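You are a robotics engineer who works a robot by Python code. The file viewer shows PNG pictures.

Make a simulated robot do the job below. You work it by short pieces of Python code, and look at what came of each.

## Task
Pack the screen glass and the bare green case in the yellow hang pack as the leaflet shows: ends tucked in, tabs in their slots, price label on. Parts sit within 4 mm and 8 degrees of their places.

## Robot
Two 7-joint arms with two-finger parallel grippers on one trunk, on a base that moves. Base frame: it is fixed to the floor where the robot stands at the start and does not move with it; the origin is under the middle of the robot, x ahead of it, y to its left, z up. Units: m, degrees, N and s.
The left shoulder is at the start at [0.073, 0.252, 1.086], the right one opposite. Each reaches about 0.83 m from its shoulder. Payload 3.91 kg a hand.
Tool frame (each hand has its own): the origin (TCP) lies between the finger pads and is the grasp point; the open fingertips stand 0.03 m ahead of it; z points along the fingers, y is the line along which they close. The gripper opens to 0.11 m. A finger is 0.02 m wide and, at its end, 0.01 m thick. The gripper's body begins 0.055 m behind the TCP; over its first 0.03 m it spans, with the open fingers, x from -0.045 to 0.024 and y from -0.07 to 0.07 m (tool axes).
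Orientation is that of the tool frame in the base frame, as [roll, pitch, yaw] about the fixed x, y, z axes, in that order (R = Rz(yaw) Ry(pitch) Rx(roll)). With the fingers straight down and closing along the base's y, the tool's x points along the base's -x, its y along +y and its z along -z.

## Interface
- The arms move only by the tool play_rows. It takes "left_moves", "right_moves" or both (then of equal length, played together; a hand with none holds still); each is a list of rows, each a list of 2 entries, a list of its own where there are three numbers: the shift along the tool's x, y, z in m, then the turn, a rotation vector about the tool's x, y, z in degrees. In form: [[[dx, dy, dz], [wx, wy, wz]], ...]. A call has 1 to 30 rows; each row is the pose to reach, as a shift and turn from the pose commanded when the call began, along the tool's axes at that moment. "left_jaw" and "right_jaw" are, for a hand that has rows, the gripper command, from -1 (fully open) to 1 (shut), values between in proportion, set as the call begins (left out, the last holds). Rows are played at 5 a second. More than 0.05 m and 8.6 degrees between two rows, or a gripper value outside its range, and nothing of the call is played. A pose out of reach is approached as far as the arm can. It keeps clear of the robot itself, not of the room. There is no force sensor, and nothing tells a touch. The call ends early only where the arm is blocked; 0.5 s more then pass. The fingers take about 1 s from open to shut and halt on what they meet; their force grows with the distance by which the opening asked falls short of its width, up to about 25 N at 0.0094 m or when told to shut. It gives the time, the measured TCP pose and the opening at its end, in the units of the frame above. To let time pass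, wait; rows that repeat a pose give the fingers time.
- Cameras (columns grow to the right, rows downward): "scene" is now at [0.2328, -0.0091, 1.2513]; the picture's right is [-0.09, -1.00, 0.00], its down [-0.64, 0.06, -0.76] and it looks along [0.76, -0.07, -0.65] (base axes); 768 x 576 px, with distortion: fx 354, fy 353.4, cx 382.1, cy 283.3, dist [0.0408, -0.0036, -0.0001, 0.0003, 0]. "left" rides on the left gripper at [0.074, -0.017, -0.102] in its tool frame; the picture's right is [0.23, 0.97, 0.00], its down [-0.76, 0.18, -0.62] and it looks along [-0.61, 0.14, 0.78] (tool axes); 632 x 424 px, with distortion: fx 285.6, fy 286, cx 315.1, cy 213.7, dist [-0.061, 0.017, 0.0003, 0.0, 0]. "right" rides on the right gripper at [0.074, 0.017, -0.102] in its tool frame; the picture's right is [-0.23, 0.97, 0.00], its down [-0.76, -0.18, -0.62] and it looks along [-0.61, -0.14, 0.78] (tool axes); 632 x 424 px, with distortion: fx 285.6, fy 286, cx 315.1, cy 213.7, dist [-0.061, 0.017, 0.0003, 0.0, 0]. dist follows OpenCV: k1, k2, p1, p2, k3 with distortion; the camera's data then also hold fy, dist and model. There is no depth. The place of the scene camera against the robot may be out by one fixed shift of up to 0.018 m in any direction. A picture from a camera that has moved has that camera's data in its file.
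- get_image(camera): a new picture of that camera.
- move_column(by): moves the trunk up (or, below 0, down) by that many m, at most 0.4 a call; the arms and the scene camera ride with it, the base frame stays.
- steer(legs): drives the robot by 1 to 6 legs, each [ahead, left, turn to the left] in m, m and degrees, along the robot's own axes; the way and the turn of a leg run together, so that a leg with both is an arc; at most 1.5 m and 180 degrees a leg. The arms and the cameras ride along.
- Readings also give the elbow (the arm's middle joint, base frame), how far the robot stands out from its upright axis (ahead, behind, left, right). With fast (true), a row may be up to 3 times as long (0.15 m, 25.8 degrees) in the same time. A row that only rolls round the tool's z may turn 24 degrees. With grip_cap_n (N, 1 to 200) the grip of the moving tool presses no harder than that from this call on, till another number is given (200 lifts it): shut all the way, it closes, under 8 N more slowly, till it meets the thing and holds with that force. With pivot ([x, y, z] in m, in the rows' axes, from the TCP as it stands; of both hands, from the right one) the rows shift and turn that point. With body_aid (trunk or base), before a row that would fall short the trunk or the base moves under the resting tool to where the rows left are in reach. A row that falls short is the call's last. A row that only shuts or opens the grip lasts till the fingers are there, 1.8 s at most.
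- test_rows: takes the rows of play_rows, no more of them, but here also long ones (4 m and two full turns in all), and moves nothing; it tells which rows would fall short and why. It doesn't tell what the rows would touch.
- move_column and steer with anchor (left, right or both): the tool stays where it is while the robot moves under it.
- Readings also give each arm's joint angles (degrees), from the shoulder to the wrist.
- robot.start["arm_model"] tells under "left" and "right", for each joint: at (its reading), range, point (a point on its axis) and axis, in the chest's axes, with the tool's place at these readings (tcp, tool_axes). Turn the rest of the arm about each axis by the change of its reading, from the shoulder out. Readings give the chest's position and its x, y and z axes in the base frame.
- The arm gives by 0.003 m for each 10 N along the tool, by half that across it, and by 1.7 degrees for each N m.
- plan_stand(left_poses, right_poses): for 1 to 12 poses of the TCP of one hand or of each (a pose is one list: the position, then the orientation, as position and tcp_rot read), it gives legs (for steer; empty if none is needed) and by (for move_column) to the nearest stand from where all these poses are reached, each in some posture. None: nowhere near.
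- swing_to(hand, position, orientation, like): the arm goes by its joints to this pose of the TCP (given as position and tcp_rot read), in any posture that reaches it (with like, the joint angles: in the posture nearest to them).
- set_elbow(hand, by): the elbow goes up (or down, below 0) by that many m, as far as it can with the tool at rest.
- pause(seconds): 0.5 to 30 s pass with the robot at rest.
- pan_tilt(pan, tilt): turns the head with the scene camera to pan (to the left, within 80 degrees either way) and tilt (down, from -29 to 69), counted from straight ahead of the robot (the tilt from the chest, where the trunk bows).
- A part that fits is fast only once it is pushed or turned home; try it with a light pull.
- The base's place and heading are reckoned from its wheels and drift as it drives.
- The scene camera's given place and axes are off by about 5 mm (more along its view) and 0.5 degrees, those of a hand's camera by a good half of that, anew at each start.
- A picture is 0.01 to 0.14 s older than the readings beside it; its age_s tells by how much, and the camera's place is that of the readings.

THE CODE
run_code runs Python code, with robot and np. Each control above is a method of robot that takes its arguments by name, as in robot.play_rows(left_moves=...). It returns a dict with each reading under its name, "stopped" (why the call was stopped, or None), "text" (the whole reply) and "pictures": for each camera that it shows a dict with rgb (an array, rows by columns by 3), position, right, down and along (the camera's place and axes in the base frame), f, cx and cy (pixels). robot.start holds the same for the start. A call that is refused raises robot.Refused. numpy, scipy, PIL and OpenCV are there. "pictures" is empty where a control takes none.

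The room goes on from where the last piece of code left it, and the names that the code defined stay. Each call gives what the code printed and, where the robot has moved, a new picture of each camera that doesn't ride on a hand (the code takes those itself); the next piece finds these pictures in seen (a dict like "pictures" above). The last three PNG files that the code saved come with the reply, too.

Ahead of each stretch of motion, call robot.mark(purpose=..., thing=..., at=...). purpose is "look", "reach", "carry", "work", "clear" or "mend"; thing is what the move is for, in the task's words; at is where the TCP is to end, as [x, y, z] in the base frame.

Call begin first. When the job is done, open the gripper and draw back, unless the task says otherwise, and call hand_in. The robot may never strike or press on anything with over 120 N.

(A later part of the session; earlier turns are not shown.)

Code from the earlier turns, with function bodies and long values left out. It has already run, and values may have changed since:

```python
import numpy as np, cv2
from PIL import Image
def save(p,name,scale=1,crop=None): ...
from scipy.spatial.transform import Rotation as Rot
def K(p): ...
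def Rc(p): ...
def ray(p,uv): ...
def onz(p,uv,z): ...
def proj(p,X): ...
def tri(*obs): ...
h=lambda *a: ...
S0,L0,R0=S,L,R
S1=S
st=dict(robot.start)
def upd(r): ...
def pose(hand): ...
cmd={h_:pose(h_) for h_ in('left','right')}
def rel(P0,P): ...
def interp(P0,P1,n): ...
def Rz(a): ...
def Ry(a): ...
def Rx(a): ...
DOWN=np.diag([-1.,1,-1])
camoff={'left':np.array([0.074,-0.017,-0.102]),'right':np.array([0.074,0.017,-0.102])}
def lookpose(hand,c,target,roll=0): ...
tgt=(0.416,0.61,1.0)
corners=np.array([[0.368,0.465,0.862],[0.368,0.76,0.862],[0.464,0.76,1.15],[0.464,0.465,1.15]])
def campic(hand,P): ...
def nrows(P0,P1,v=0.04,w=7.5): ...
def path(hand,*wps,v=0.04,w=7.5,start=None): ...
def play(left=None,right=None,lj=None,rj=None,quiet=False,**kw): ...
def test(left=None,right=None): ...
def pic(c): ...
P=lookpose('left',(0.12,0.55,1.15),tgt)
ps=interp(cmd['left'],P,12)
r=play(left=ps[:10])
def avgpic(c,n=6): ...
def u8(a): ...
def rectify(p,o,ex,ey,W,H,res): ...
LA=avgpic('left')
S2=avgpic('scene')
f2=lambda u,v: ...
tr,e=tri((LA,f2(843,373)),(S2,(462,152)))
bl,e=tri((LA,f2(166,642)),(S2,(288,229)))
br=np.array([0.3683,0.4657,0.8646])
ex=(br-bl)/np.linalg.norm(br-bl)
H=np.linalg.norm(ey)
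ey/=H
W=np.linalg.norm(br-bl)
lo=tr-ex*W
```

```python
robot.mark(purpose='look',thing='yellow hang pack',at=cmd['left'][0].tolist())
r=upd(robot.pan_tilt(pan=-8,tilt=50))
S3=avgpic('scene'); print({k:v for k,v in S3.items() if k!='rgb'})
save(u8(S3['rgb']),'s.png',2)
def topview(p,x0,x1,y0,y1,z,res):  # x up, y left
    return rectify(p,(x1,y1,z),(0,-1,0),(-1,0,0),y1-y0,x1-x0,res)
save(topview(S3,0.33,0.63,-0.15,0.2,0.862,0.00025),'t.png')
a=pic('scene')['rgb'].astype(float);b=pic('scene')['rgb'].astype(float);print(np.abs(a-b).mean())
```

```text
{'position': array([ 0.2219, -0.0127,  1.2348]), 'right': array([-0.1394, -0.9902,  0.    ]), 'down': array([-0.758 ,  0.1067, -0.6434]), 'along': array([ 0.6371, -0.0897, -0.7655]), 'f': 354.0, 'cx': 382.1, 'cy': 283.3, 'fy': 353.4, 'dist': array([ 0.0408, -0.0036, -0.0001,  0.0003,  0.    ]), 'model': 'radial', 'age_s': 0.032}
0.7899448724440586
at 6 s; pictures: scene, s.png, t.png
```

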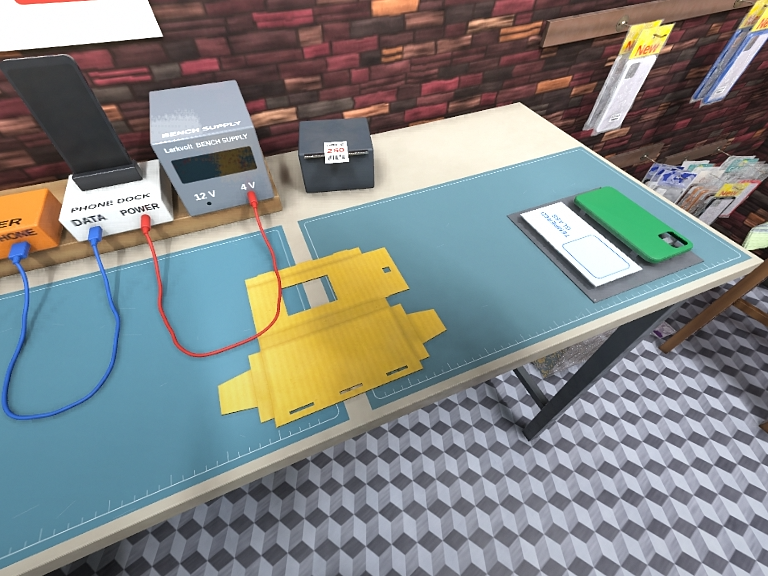

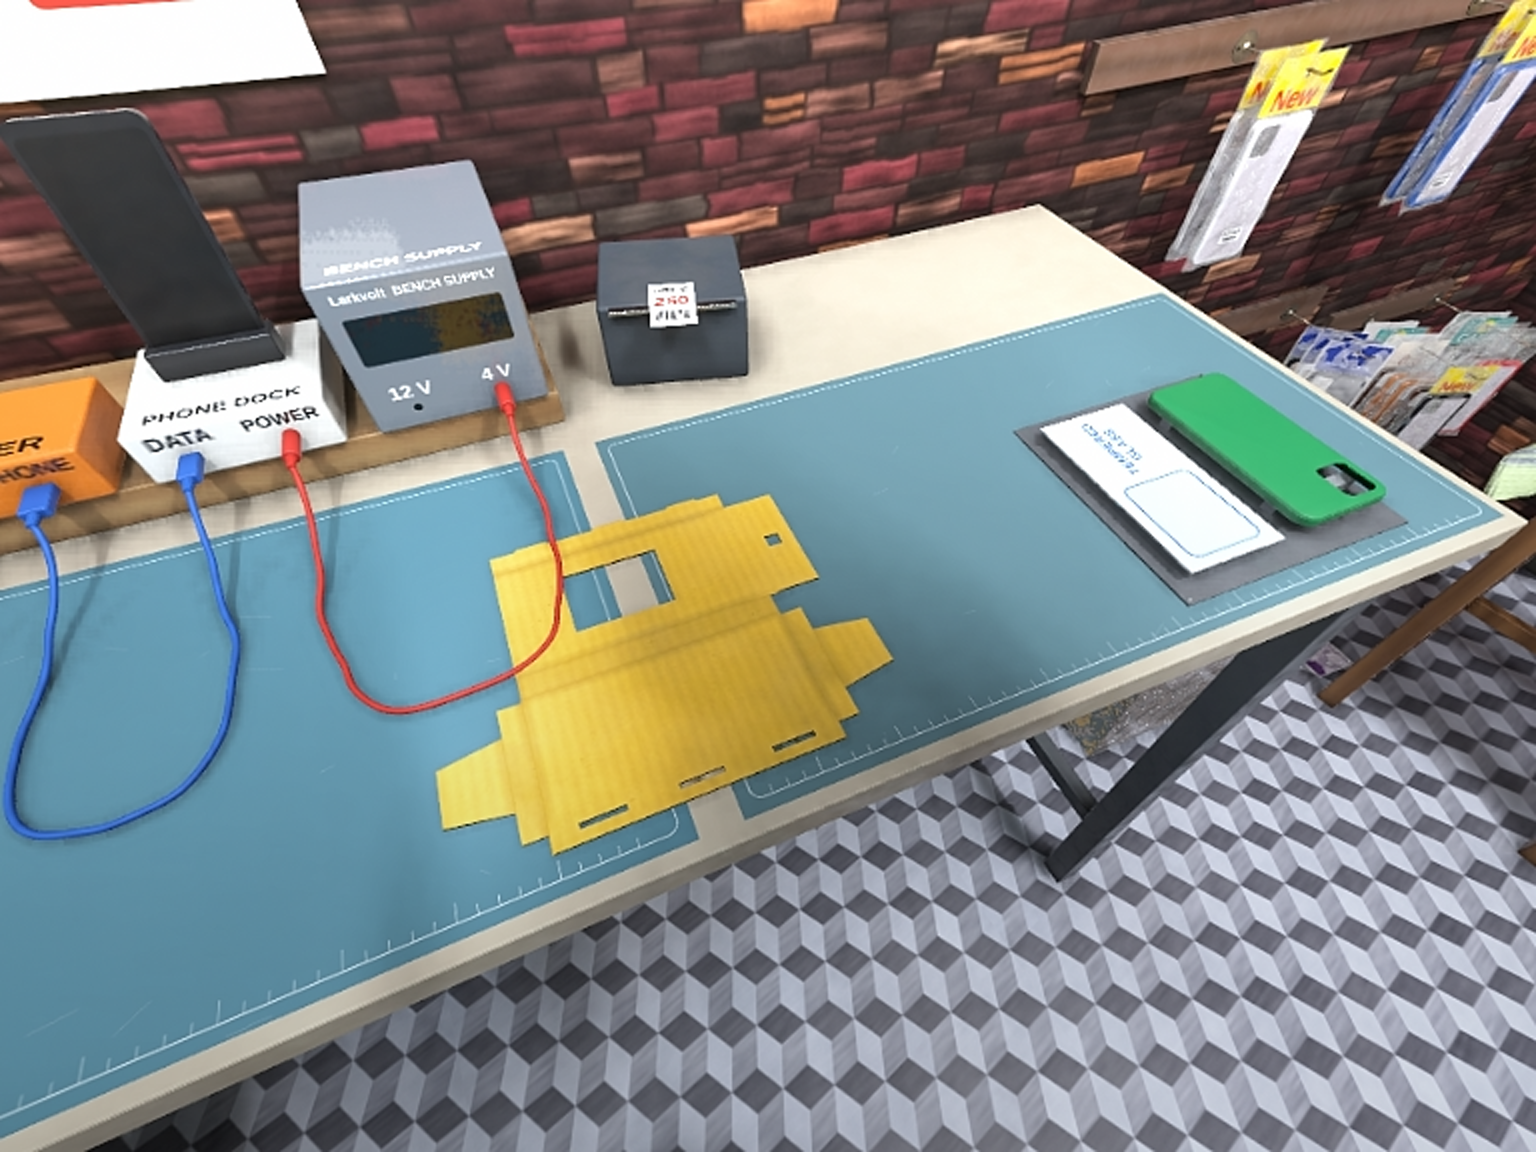

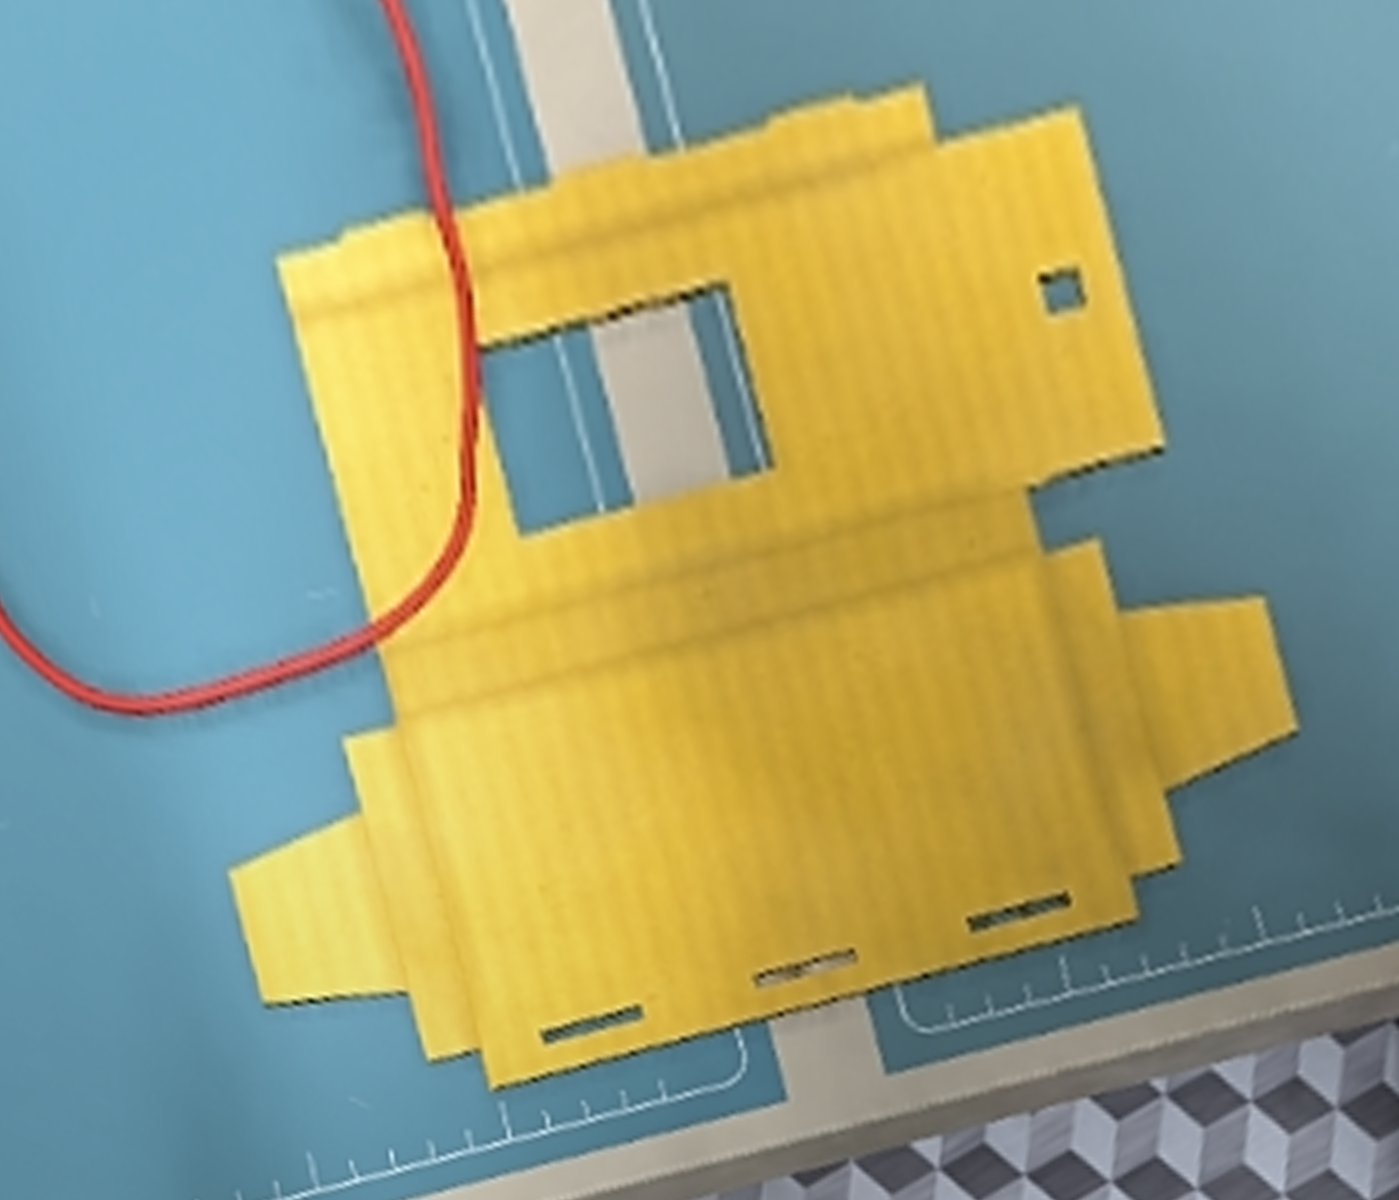

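```python
S3=avgpic('scene',12); R1=avgpic('right',12)
save(u8(S3['rgb']),'s.png',6,crop=(495,175,720,315))
save(u8(R1['rgb']),'r.png',8,crop=(215,145,375,275))
save(u8(S3['rgb']),'t.png',10,crop=(285,105,390,200))
```

```text
at 6 s; pictures: s.png, r.png, t.png
```

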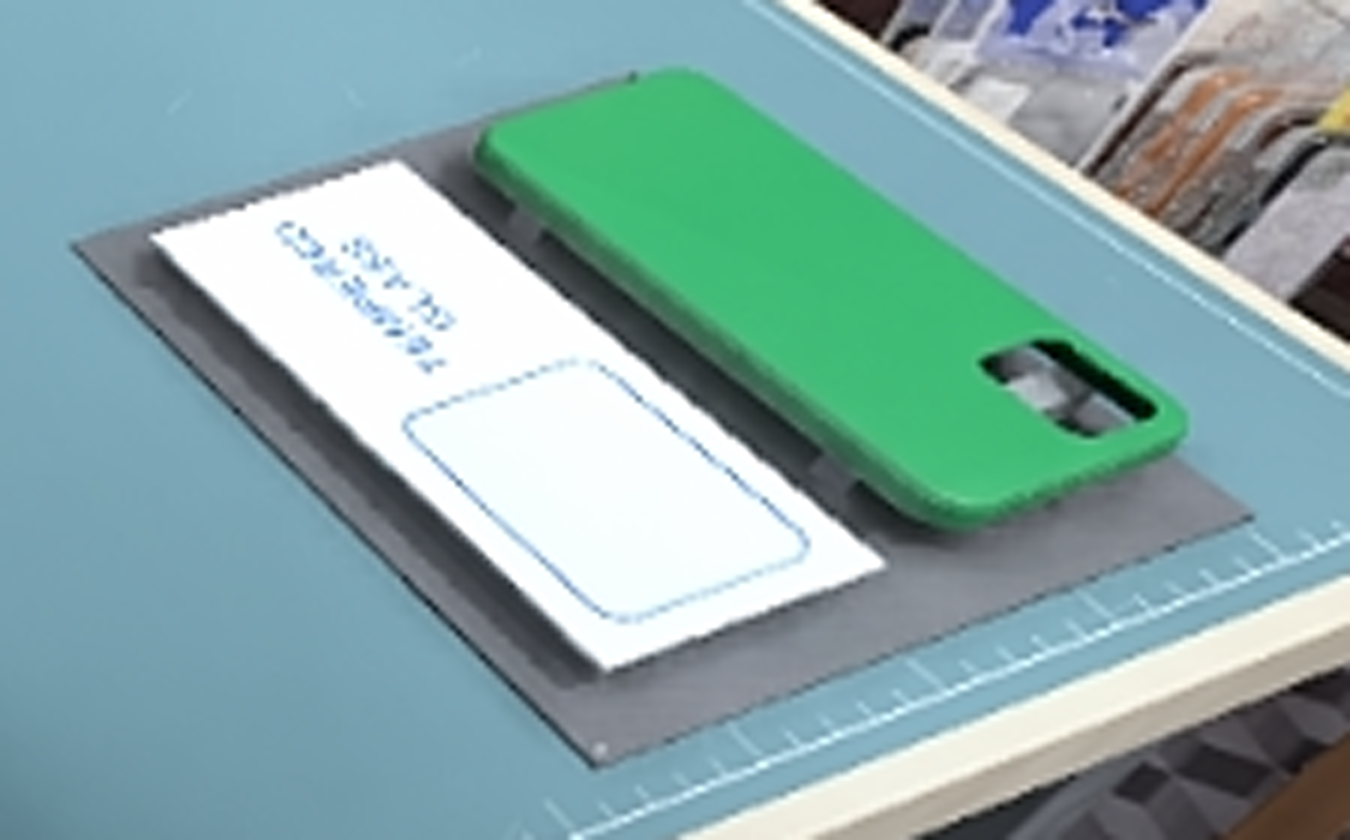

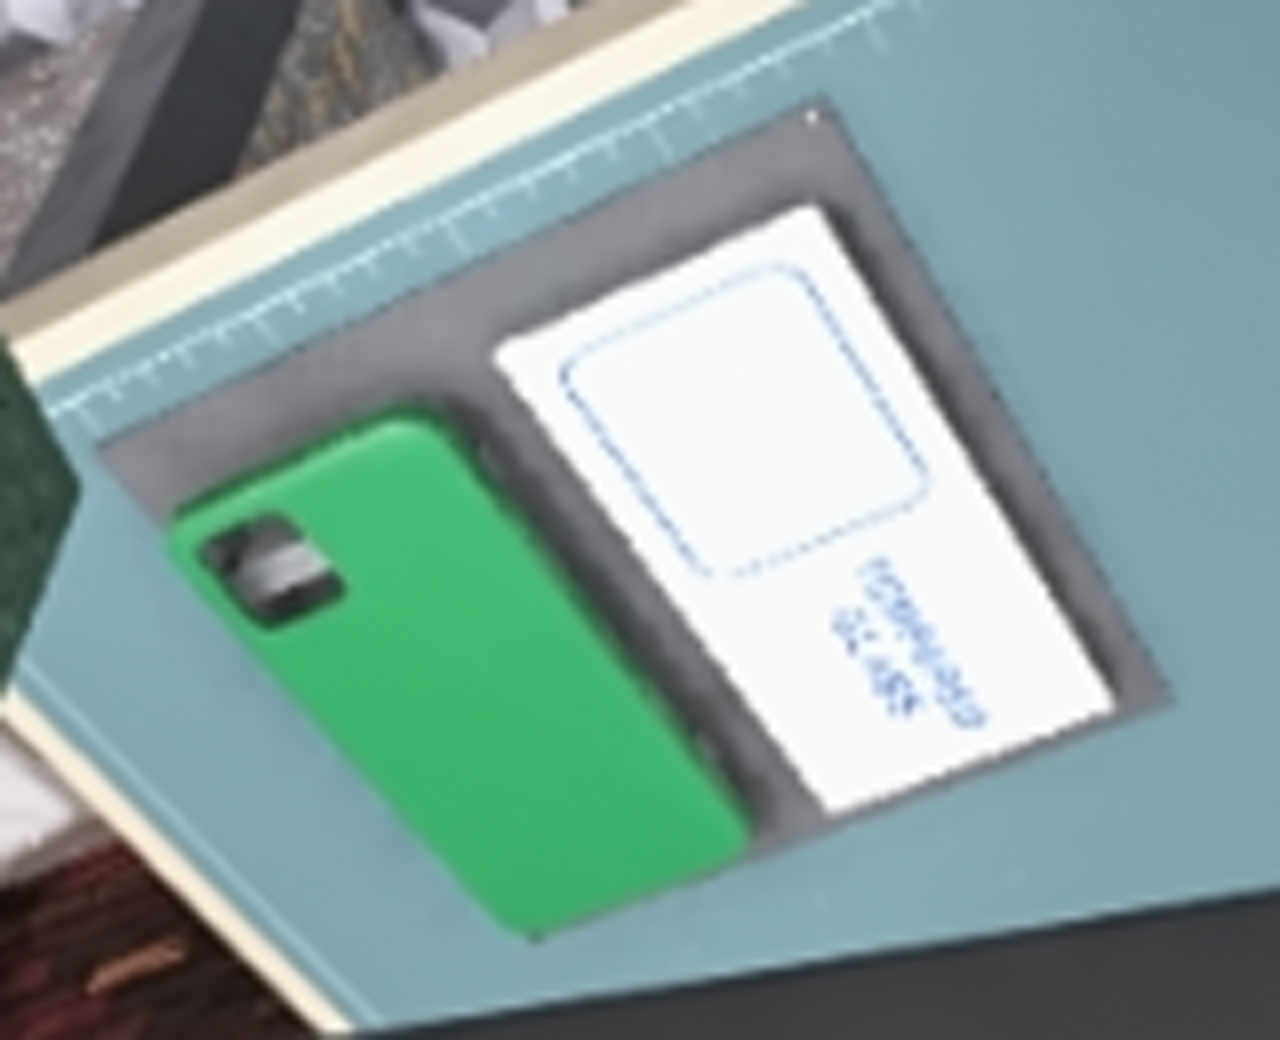

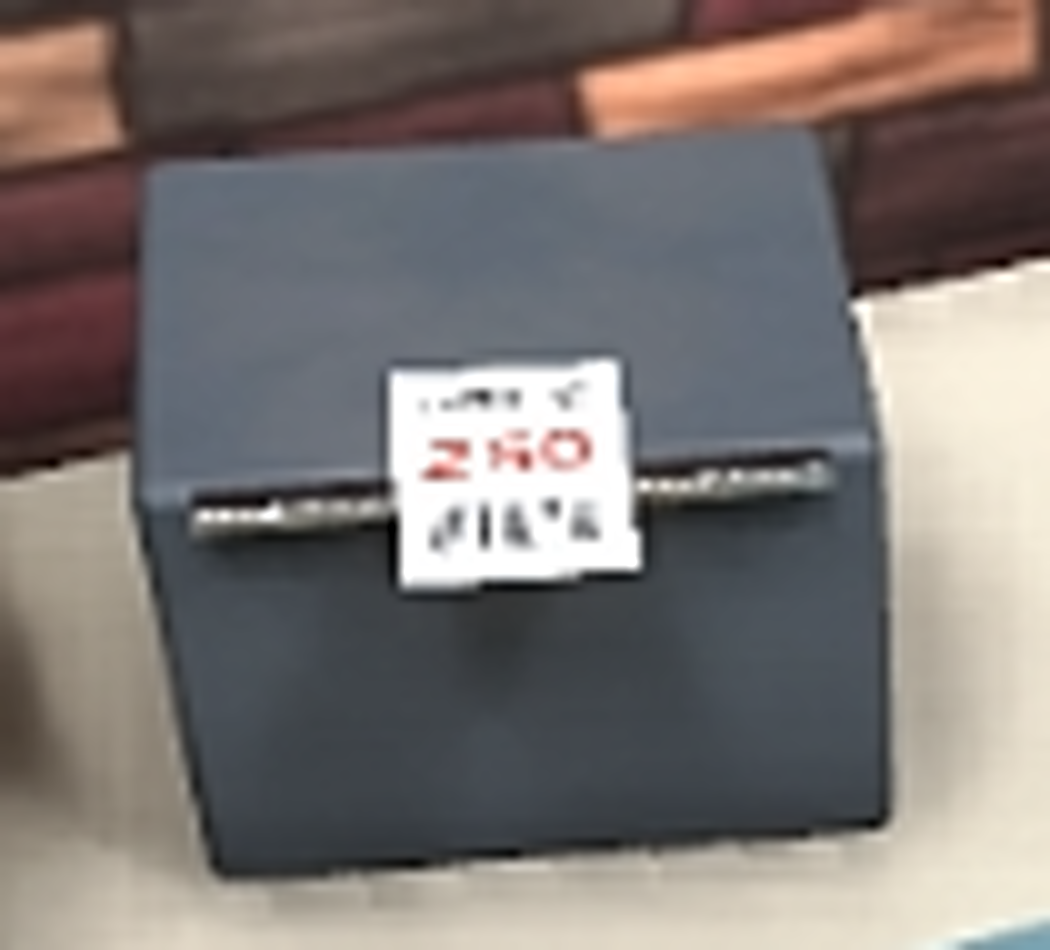

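```python
cs=lambda u,v,x0,y0,s:((u+.5)/s-.5+x0,(v+.5)/s-.5+y0)
sA=lambda u,v:cs(u,v,495,175,6); rA=lambda u,v:cs(u,v,215,145,8)
pts={'g_nl':((608,670),(818,203)),'g_nr':((888,565),(491,351)),'g_fr':((396,160),(832,817)),'g_fl':((148,236),(1118,710)),
't_nl':((596,768),(823,93)),'t_nr':((1256,516),(96,448)),'t_fl':((70,246),(1177,700)),'t_fr':((634,74),(537,940))}
G={}
for k,(a,b) in pts.items():
    G[k],e=tri((S3,sA(*a)),(R1,rA(*b))); print(k,G[k],e)
print(np.linalg.norm(G['g_nl']-G['g_nr']),np.linalg.norm(G['g_nl']-G['g_fl']))
AM=robot.start['arm_model']
def chest():
    return np.array(st['chest position']),np.array(st['chest axes']).T
def fk(hand,q,full=False):
    m=AM[hand];Rm=np.eye(3);t=np.zeros(3);ps=[];ax=[]
    for i in range(7):
        a=np.array(m['axis'][i]);a=a/np.linalg.norm(a);p=np.array(m['point'][i])
        ps.append(Rm@p+t);ax.append(Rm@a)
        Ri=Rot.from_rotvec(a*np.radians(q[i]-m['at'][i])).as_matrix()
        t=t+Rm@(p-Ri@p);Rm=Rm@Ri
    c,C=chest()
    p=c+C@(Rm@np.array(m['tcp'])+t);R_=C@Rm@np.array(m['tool_axes']).T
    if full: return p,R_,np.array([c+C@x for x in ps]),np.array([C@x for x in ax])
    return p,R_
print(fk('left',st['left_joint angles']),pose('left'))
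print(fk('left',st['left_joint angles'],1)[2],st['left_elbow'])
print(st['chest position'],st['stands out'])
```

```text
g_nl [ 0.4707 -0.3213  0.884 ] [0.0004 0.0004]
g_nr [ 0.4897 -0.3951  0.8843] [0.0008 0.0008]
g_fr [ 0.6398 -0.3562  0.8845] [0.0016 0.0016]
g_fl [ 0.6227 -0.2829  0.882 ] [0.0015 0.0015]
t_nl [ 0.4546 -0.3163  0.8709] [0.0009 0.0009]
t_nr [ 0.4972 -0.4891  0.8783] [0.0005 0.0005]
t_fl [ 0.6323 -0.2687  0.8722] [0.0019 0.0019]
t_fr [ 0.6728 -0.4426  0.8786] [0.0019 0.0019]
0.07621772039484942 0.156713917963619
(array([0.2585, 0.503 , 1.1335]), array([[-0.7764, -0.1674,  0.6077],
       [-0.1271,  0.9859,  0.1091],
       [-0.6174,  0.0075, -0.7867]])) (array([0.2596, 0.503 , 1.133 ]), array([[-0.7768, -0.1652,  0.6077],
       [-0.1258,  0.9862,  0.1073],
       [-0.617 ,  0.0069, -0.7869]]))
[[ 0.0734  0.1821  1.0857]
 [ 0.0734  0.2521  1.0857]
 [ 0.03    0.3409  1.071 ]
 [-0.0566  0.5589  1.0604]
 [ 0.0075  0.5527  1.1405]
 [ 0.1431  0.4823  1.283 ]
 [ 0.1764  0.4883  1.2397]] [-0.0587, 0.5588, 1.0622]
[0.0562, 0.0001, 1.0959] [0.375, 0.306, 0.631, 0.574]
at 6 s; pictures: none, as the robot has not moved
```

```python
def Rtool(yaw,tilt=0,roll=0):
    # tilt>0: fingers lean away from the camera side (forward at yaw 0); roll: about the horizontal tool-x axis
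    return Rz(yaw)@Ry(-tilt)@Rx(roll)@DOWN
PRg=(np.array([0.556,-0.339,1.0]),Rtool(14.3))
PLh=(np.array([0.39,0.19,0.96]),Rtool(-75,15))
print(test(right=path('right',PRg)))
print(test(left=path('left',PLh)))
PLh2=(np.array([0.39,0.19,0.96]),Rtool(15,0,-15)); print(PLh2[1][:,2])
print(test(left=path('left',PLh2)))
Pg=(np.array([0.556,-0.339,0.905]),Rtool(14.3)); Pu=(np.array([0.556,-0.339,0.97]),Rtool(14.3))
for yw in(-75.2,104.8):
    Pp=(np.array([0.428,0.012,0.93]),Rtool(yw));Pp2=(np.array([0.428,0.012,0.89]),Rtool(yw))
    print(yw,test(right=path('right',PRg,Pg,Pu,Pp,Pp2,v=0.06,w=12)))
```

```text
every row is in reach
left hand would fall short: row 6, 7, 8, 11, 12 (row 6: joint 4 at its end (1 is at the shoulder); short by 0.022 m and 5.0 degrees; another posture of the arm reaches the last pose; with body_aid the robot looks for a place from which the rows are in reach)
[ 0.067  -0.25   -0.9659]
every row is in reach
-75.2 right hand would fall short: row 15, 16, 17, 18 (row 15: joint 2 at its end (1 is at the shoulder); short by 0.05 m and 11.0 degrees; another posture of the arm reaches the last pose; with body_aid the robot looks for a place from which the rows are in reach)
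104.8 right hand would fall short: row 15, 16, 17, 18 (row 15: joint 2 at its end (1 is at the shoulder); short by 0.05 m and 12.0 degrees; another posture of the arm reaches the last pose; with body_aid the robot looks for a place from which the rows are in reach)
at 6 s; pictures: scene
```

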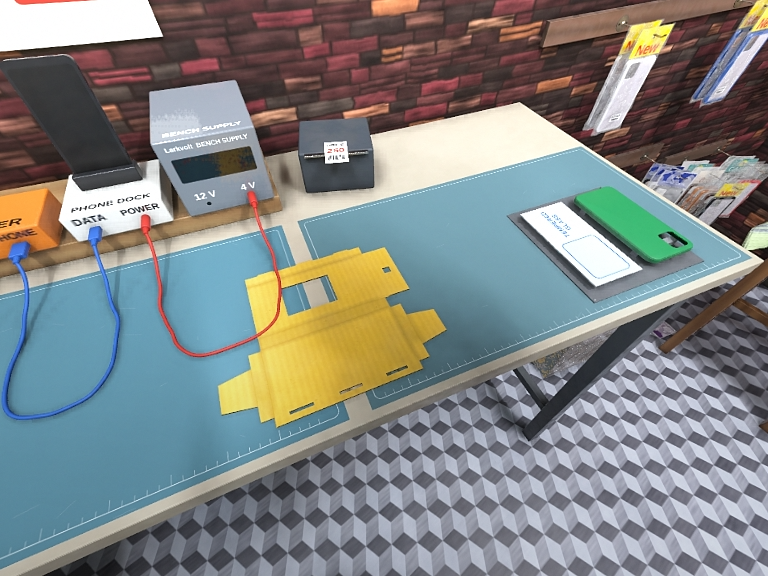

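```python
from scipy.optimize import least_squares
def lims(hand): return np.array(AM[hand]['range'],float)
def ik(hand,P,q0,wc=0.0,qref=None):
    lm=lims(hand); mid=lm.mean(1); hw=(lm[:,1]-lm[:,0])/2
    def f(q):
        p,R_=fk(hand,q)
        e=np.r_[(p-P[0])*1000,Rot.from_matrix(R_@P[1].T).as_rotvec(degrees=True)*3]
        return np.r_[e,wc*((q-mid)/hw)**3, 0.002*(q-(q0 if qref is None else qref))]
    q0=np.clip(np.array(q0,float),lm[:,0]+.01,lm[:,1]-.01)
    s=least_squares(f,q0,bounds=(lm[:,0],lm[:,1]),max_nfev=60)
    return s.x,np.linalg.norm(s.fun[:6])
rng=np.random.default_rng(0)
def iks(hand,P,n=14):
    lm=lims(hand);out=[]
    for i in range(n):
        q,e=ik(hand,P,lm[:,0]+rng.random(7)*(lm[:,1]-lm[:,0]),wc=1.0)
        q,e=ik(hand,P,q,wc=1.0)
        if e<1 and all(np.abs(q-o).max()>12 for o in out): out.append(q)
    return out
for nm,P in(('pre',PRg),('place-75',(np.array([0.428,0.012,0.89]),Rtool(-75.2))),('place105',(np.array([0.428,0.012,0.89]),Rtool(104.8)))):
    print(nm)
    for q in iks('right',P): print('  ',q.round(),fk('right',q,1)[2][3].round(2))
```

```text
pre
   [ 160.  -23.  131.   88. -128.  -72.  -60.] [ 0.33 -0.14  1.27]
   [ -27.  131.   60.   88.  -69.   86. -161.] [ 0.28 -0.48  1.2 ]
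   [ 135.   52.  -92.   88.  -82.   99. -158.] [ 0.3  -0.5   1.14]
   [134.  52. -92.  88.  98. -99.  22.] [ 0.3  -0.5   1.14]
   [-26. 132.  57.  88. 112. -85.  19.] [ 0.28 -0.48  1.21]
place-75
   [127.  12. -97. 104.  94. -83. 166.] [ 0.4  -0.29  1.12]
   [127.  12. -98. 104. -85.  82. -14.] [ 0.4  -0.29  1.12]
place105
   [125.  12. -96. 104.  93. -84. -14.] [ 0.4  -0.29  1.11]
   [ 130.   12. -100.  104.  -84.   80.  166.] [ 0.4  -0.29  1.13]
at 6 s; pictures: none, as the robot has not moved
```

```python
PRg=(np.array([0.556,-0.339,1.01]),Rtool(194.3))
qR,e=ik('right',PRg,[134,52,-92,88,98,-99,-158],wc=1.0); print(qR.round(),e)
q0=np.array(st['right_joint angles'])
for t in np.linspace(0,1,9):
    p,R_,J,_=fk('right',q0+(qR-q0)*t,1); print(p.round(3),R_[:,2].round(2),J[3].round(2))
PLh=(np.array([0.385,0.19,0.96]),Rtool(-75,15))
for q in iks('left',PLh): print('  ',q.round(),fk('left',q,1)[2][3].round(2))
for mid in [(np.array([0.34,0.36,1.08]),Rtool(0,20)),(np.array([0.36,0.3,1.05]),Rtool(0,10))]:
    print(test(left=path('left',mid,PLh)))
```

```text
[ 134.   52.  -90.   88.   98. -101. -158.] 0.006865563567086801
[ 0.321 -0.289  1.177] [ 0. -0. -1.] [ 0.1  -0.49  1.31]
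[ 0.334 -0.364  1.178] [ 0.1   0.13 -0.99] [ 0.06 -0.53  1.27]
[ 0.345 -0.425  1.153] [ 0.16  0.26 -0.95] [ 0.05 -0.56  1.21]
[ 0.367 -0.458  1.111] [ 0.18  0.37 -0.91] [ 0.06 -0.58  1.15]
[ 0.401 -0.461  1.065] [ 0.15  0.44 -0.88] [ 0.1  -0.58  1.1 ]
[ 0.443 -0.438  1.027] [ 0.08  0.46 -0.88] [ 0.15 -0.58  1.08]
[ 0.485 -0.4    1.004] [ 0.02  0.4  -0.92] [ 0.2  -0.56  1.07]
[ 0.523 -0.363  0.997] [-0.02  0.24 -0.97] [ 0.26 -0.53  1.1 ]
[ 0.556 -0.339  1.01 ] [ 0.  0. -1.] [ 0.3  -0.49  1.14]
   [121.  59. -78. 134.  99. -84.   1.] [0.27 0.52 1.09]
   [ -5. 133.  39. 134. -64.  49. 169.] [0.23 0.48 1.27]
   [ 170.   51. -134.  134.  -68.   54.  172.] [0.24 0.5  1.24]
left hand would fall short: row 16 (row 16: joint 7 at its end (1 is at the shoulder); short by 0.017 m and 6.0 degrees; another posture of the arm reaches the last pose; with body_aid the robot looks for a place from which the rows are in reach)
left hand would fall short: row 18 (row 18: joint 7 at its end (1 is at the shoulder); short by 0.01 m and 5.0 degrees; another posture of the arm reaches the last pose; with body_aid the robot looks for a place from which the rows are in reach)
at 6 s; pictures: scene
```

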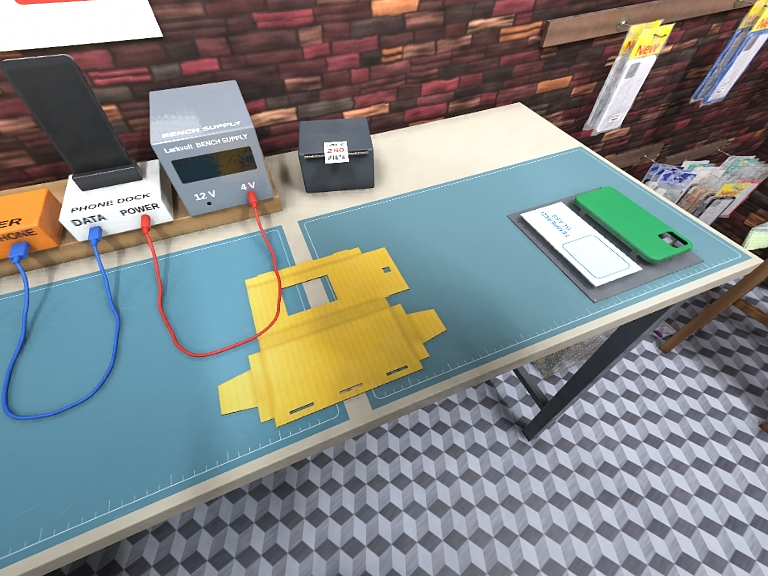

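```python
PLh=(np.array([0.385,0.19,0.98]),Rtool(-75,15))
qL,e=ik('left',PLh,[121,59,-78,134,99,-84,1],wc=1.0); print(qL.round(),e)
q0=np.array(st['left_joint angles'])
for t in np.linspace(0,1,11):
    p,R_,J,_=fk('left',q0+(qL-q0)*t,1); print(p.round(3),R_[:,2].round(2),J[3].round(2),J[5].round(2))
for P in [(np.array([0.40,0.125,0.892]),Rtool(-75,0)),(np.array([0.415,0.065,0.91]),Rtool(-75,20)),(np.array([0.40,0.125,0.892]),Rtool(-75,30))]:
    print([q.round().tolist() for q in iks('left',P)])
```

```text
[123.  59. -76. 133. 102. -85.   1.] 0.004998290703840669
[0.258 0.503 1.134] [ 0.61  0.11 -0.79] [-0.06  0.56  1.06] [0.14 0.48 1.28]
[0.303 0.404 1.153] [ 0.65 -0.35 -0.67] [-0.03  0.57  1.07] [0.18 0.47 1.28]
[0.315 0.317 1.194] [ 0.54 -0.72 -0.43] [0.01 0.58 1.08] [0.21 0.45 1.28]
[0.321 0.262 1.249] [ 0.4  -0.91 -0.1 ] [0.04 0.58 1.09] [0.24 0.44 1.27]
[0.343 0.241 1.299] [ 0.36 -0.91  0.21] [0.07 0.59 1.1 ] [0.27 0.41 1.26]
[0.391 0.238 1.321] [ 0.47 -0.79  0.39] [0.11 0.58 1.11] [0.3  0.39 1.25]
[0.452 0.237 1.298] [ 0.68 -0.65  0.34] [0.14 0.58 1.11] [0.32 0.36 1.23]
[0.498 0.225 1.229] [ 0.82 -0.56  0.06] [0.18 0.57 1.11] [0.34 0.33 1.22]
[0.505 0.204 1.133] [ 0.78 -0.51 -0.36] [0.21 0.56 1.11] [0.36 0.3  1.2 ]
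[0.462 0.188 1.04 ] [ 0.5  -0.43 -0.75] [0.24 0.54 1.11] [0.37 0.27 1.18]
[0.385 0.19  0.98 ] [ 0.07 -0.25 -0.97] [0.27 0.52 1.1 ] [0.37 0.24 1.16]
[[125.0, 37.0, -95.0, 125.0, 91.0, -86.0, 12.0], [-41.0, 145.0, 70.0, 125.0, -83.0, 74.0, -168.0], [-41.0, 145.0, 69.0, 125.0, 97.0, -73.0, 11.0], [126.0, 37.0, -96.0, 125.0, -89.0, 85.0, -168.0]]
[[115.0, 38.0, -83.0, 125.0, 84.0, -76.0, 13.0], [170.0, 13.0, -145.0, 125.0, -51.0, 19.0, 171.0], [120.0, 38.0, -89.0, 125.0, -94.0, 71.0, -167.0], [-41.0, 144.0, 71.0, 125.0, 93.0, -55.0, 13.0], [-41.0, 144.0, 71.0, 125.0, -87.0, 55.0, -167.0]]
[[63.0, 31.0, -28.0, 134.0, -112.0, 104.0, 172.0], [101.0, 55.0, -74.0, 134.0, 80.0, -68.0, 2.0]]
at 6 s; pictures: none, as the robot has not moved
```

```python
def eul(R_): return Rot.from_matrix(R_).as_euler('xyz',degrees=True).tolist()
def swing(hand,P,like):
    r=upd(robot.swing_to(hand=hand,position=list(map(float,P[0])),orientation=eul(P[1]),like=list(map(float,like))))
    cmd[hand]=P; p,R_=pose(hand)
    print(hand,r['stopped'],p,((p-P[0])*1000).round(1),Rot.from_matrix(R_@P[1].T).as_rotvec(degrees=True).round(1),st[hand+'_joint angles'],st['time'])
robot.mark(purpose='reach',thing='screen glass',at=PRg[0].tolist())
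try: swing('right',PRg,qR)
except robot.Refused as e: print('R',e)
robot.mark(purpose='reach',thing='left end of the hang pack',at=PLh[0].tolist())
try: swing('left',PLh,qL)
except robot.Refused as e: print('L',e)
print(st['chest position'],st['robot x, y, heading'])
def shot(c,n=6):
    p=avgpic(c,n)
    if c!='scene': p['tcp']=pose(c)
    p['cam']=c; p['chest']=np.array(st['chest position']); return p
L2=shot('left');R2=shot('right');S4=shot('scene')
save(u8(L2['rgb']),'l.png',2);save(u8(R2['rgb']),'r.png',2)
```

```text
right None [ 0.556  -0.3396  1.0103] [ 0.  -0.6  0.3] [ 0.1 -0.2 -0.2] [137.1, 51.8, -95.1, 87.8, 99.9, -98.0, -157.8] 11.2
left None [0.3851 0.1893 0.9801] [ 0.1 -0.7  0.1] [-0.1 -0.   0. ] [118.4, 58.6, -72.5, 133.6, 100.1, -87.1, 0.9] 17.2
[0.0559, 0.0, 1.1018] [0.0032, 0.0026, 0.1]
at 17 s; pictures: scene, l.png, r.png
```

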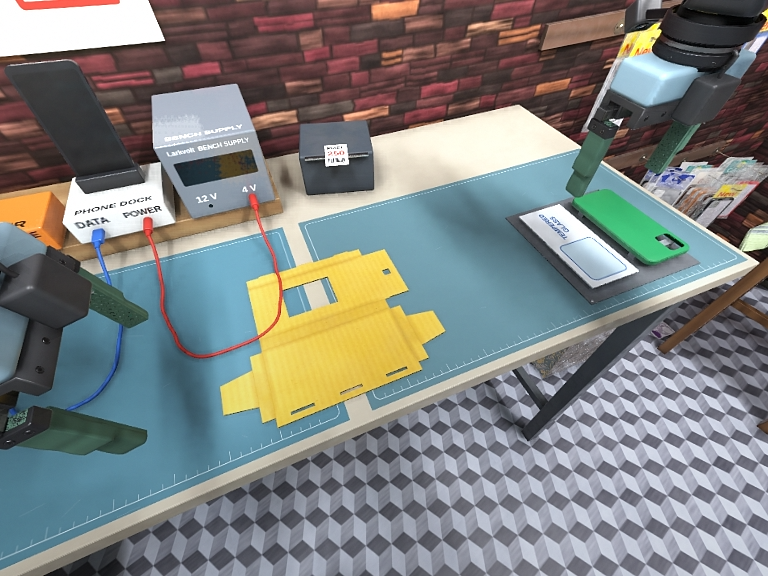

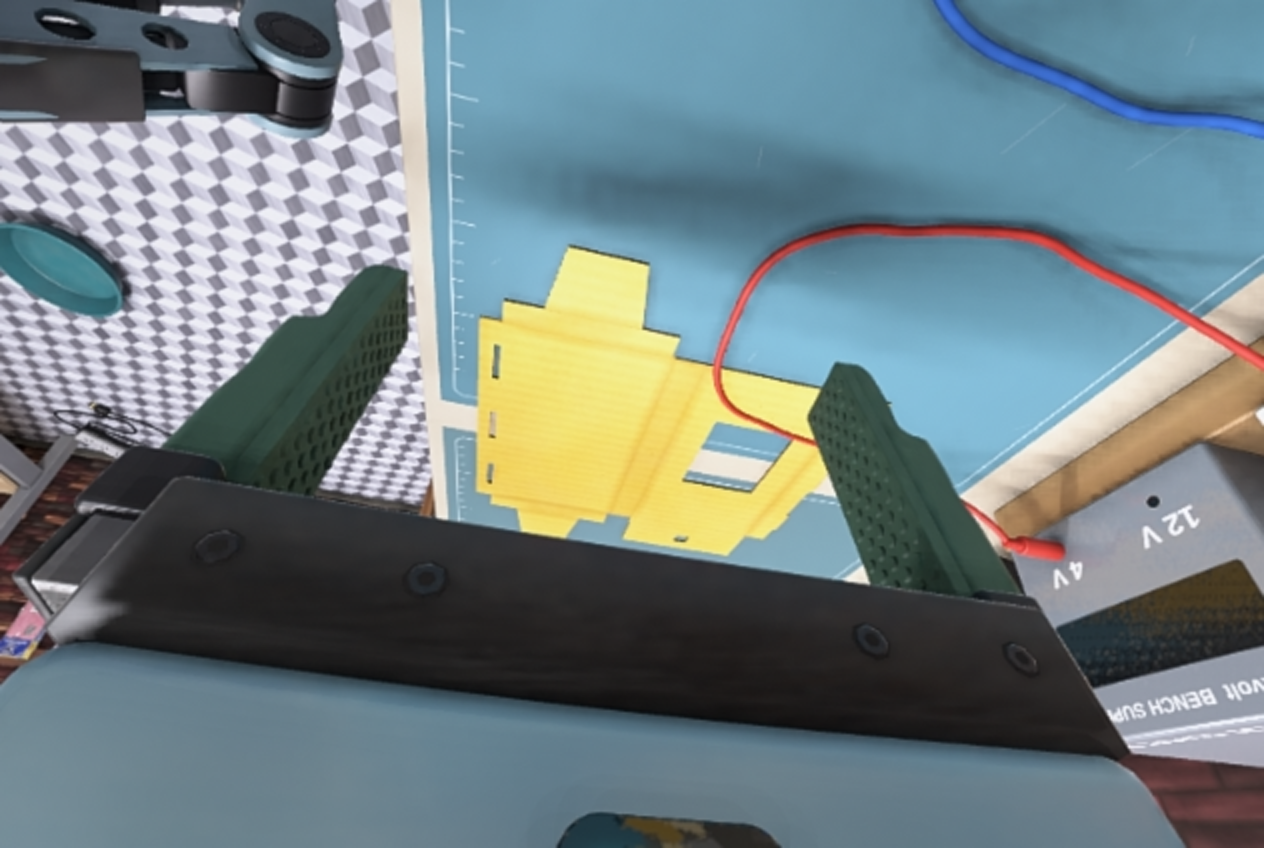

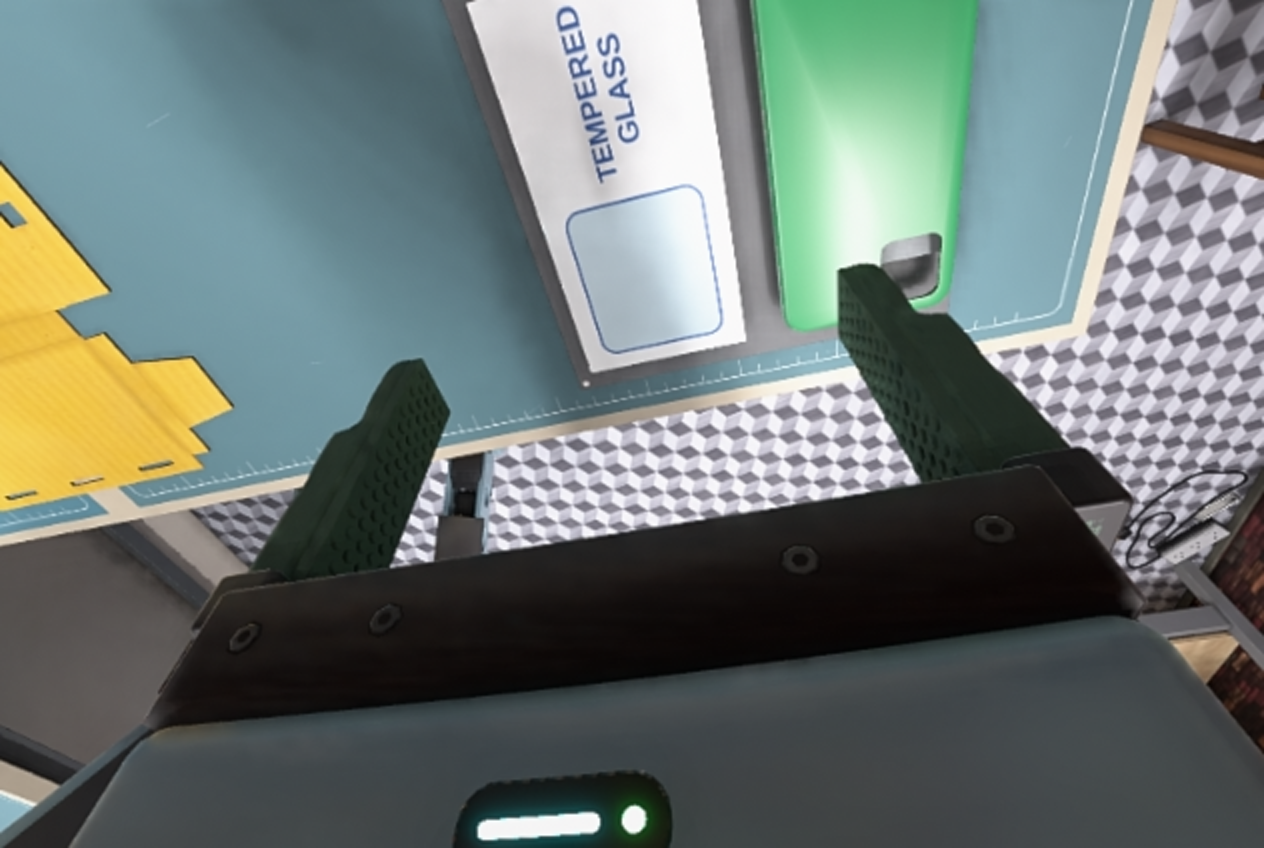

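```python
from scipy.ndimage import map_coordinates
S0['cam']=S1['cam']=S2['cam']=S3['cam']='scene'; L0['cam']=LA['cam']='left'; R0['cam']=R1['cam']='right'
tv=lambda px,py:np.array([0.63-py*0.00025,0.2-px*0.00025,0.862])
poly_px=[(492,1088),(1137,916),(1131,877),(1181,862),(1166,792),(1298,728),(1264,597),(1118,612),(1099,539),(1042,555),(1027,486),(1165,445),(1079,104),(938,142),(921,83),(278,260),(397,722),(345,738),(361,813),(229,872),(264,1002),(410,992),(428,1059),(478,1047)]
poly=np.array([tv(*p) for p in poly_px])
def feat(p,kind):
    a=p['rgb'].astype(np.float32)
    if kind=='yellow': return (a[...,0]+a[...,1])/2-a[...,2]
    if kind=='white': return a.mean(2)
    if kind=='green': return a[...,1]-(a[...,0]+a[...,2])/2
    if kind=='blue': return a[...,2]-a[...,0]
    if kind=='red': return a[...,0]
def fit_edge(p,F,a,b,inside,rng_=4,trim=2.0):
    # a,b: pixel ends. returns undistorted line
    a=np.array(a,float);b=np.array(b,float);Ln=np.linalg.norm(b-a)
    return None
def edge_pts(p,F,A,B,sign,rg=3.5,trim=2.0,lo=0,hi=1):
    # A,B 3D ends; F higher on the side 'sign' (left of A->B seen from above = +1)
    e=proj(p,[A,B]);Ln=np.linalg.norm(e[1]-e[0])
    if Ln<2*trim+2: return np.zeros((0,2))
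    ts=np.linspace(max(lo,trim/Ln),min(hi,1-trim/Ln),max(3,int(Ln)))
    X=A[None]+ts[:,None]*(B-A)[None]; uv=proj(p,X)
    d=(e[1]-e[0])/Ln; n=np.array([-d[1],d[0]])
    side=np.cross([0,0,1],B-A); side=side/np.linalg.norm(side)*0.002*sign
    if (proj(p,(A+B)/2+side)[0]-proj(p,(A+B)/2)[0])@n<0: n=-n
    s=np.arange(-rg,rg+.01,0.25); out=[]
    Hh,Ww=F.shape
    for q in uv:
        if not(4<q[0]<Ww-5 and 4<q[1]<Hh-5): continue
        v=map_coordinates(F,[q[1]+s*n[1],q[0]+s*n[0]],order=1)
        g=np.convolve(np.diff(v),[1,2,3,3,2,1][:6],'same')[:]/12
        g=np.convolve(np.diff(v),np.array([1,2,3,2,1])/9,'same')
        i=np.argmax(g)
        if g[i]<3.0: continue
        j0,j1=max(0,i-5),min(len(g),i+6); w=np.clip(g[j0:j1]-0.3*g[i],0,None)
        out.append(q+n*((w*(s[j0:j1]+.125)).sum()/w.sum()))
    return np.array(out).reshape(-1,2)
def und(p,uv): return cv2.undistortPoints(np.array(uv,float).reshape(-1,1,2),K(p),np.array(p['dist'],float)).reshape(-1,2)
def line_fit(p,uv):
    if len(uv)<4: return None
    n=und(p,uv);keep=np.ones(len(n),bool)
    for it in range(5):
        l=cv2.fitLine(n[keep].astype(np.float32)*300,cv2.DIST_HUBER,0.3,0.001,0.001).ravel().astype(float)
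        nn=np.array([-l[1],l[0]]);r=(n*300-l[2:])@nn;keep=np.abs(r)<max(0.5,2*np.median(np.abs(r)))
    if keep.sum()<4 or r[keep].std()>0.4: return None
    return np.r_[nn,-nn@l[2:]/300]
def redist(p,n):
    return cv2.projectPoints(np.array([[n[0],n[1],1.]]),np.zeros(3),np.zeros(3),K(p),np.array(p['dist'],float))[0].ravel()
def poly_corners(p,kind,poly,sign=1,rg=3.5,minlen=7):
    F=feat(p,kind);N=len(poly);ls=[]
    for i in range(N):
        e=edge_pts(p,F,poly[i],poly[(i+1)%N],sign,rg)
        ls.append(line_fit(p,e) if len(e)>=minlen else None)
    out={}
    for i in range(N):
        if ls[i] is None or ls[i-1] is None: continue
        x=np.cross(ls[i],ls[i-1]);uv=redist(p,x[:2]/x[2])
        if np.linalg.norm(uv-proj(p,poly[i])[0])<rg+2 and 0<uv[0]<p['rgb'].shape[1] and 0<uv[1]<p['rgb'].shape[0]: out[i]=uv
    return out
ims=dict(S0=S0,S1=S2,S3=S3,S4=S4,L0=L0,L2=L2,R1=R1,R2=R2)
def draw(p,pts,scale=2,poly=None):
    im=cv2.resize(u8(p['rgb']),None,fx=scale,fy=scale,interpolation=cv2.INTER_CUBIC)
    if poly is not None:
        cv2.polylines(im,[((proj(p,poly)+.5)*scale-.5).round().astype(np.int32)],True,(255,0,255),1)
    for k,uv in pts.items():
        c=tuple(((np.array(uv)+.5)*scale-.5).round().astype(int).tolist()); cv2.circle(im,c,2,(255,0,0),-1); cv2.putText(im,str(k),c,0,0.4,(0,0,0),1)
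    return im
Image.fromarray(np.vstack([draw(p,{},2,poly) for p in (L2,R2)])).save('l.png')
Image.fromarray(np.vstack([draw(p,{},2,poly) for p in (L0,R1)])).save('r.png')
```

```text
at 17 s; pictures: l.png, r.png
```

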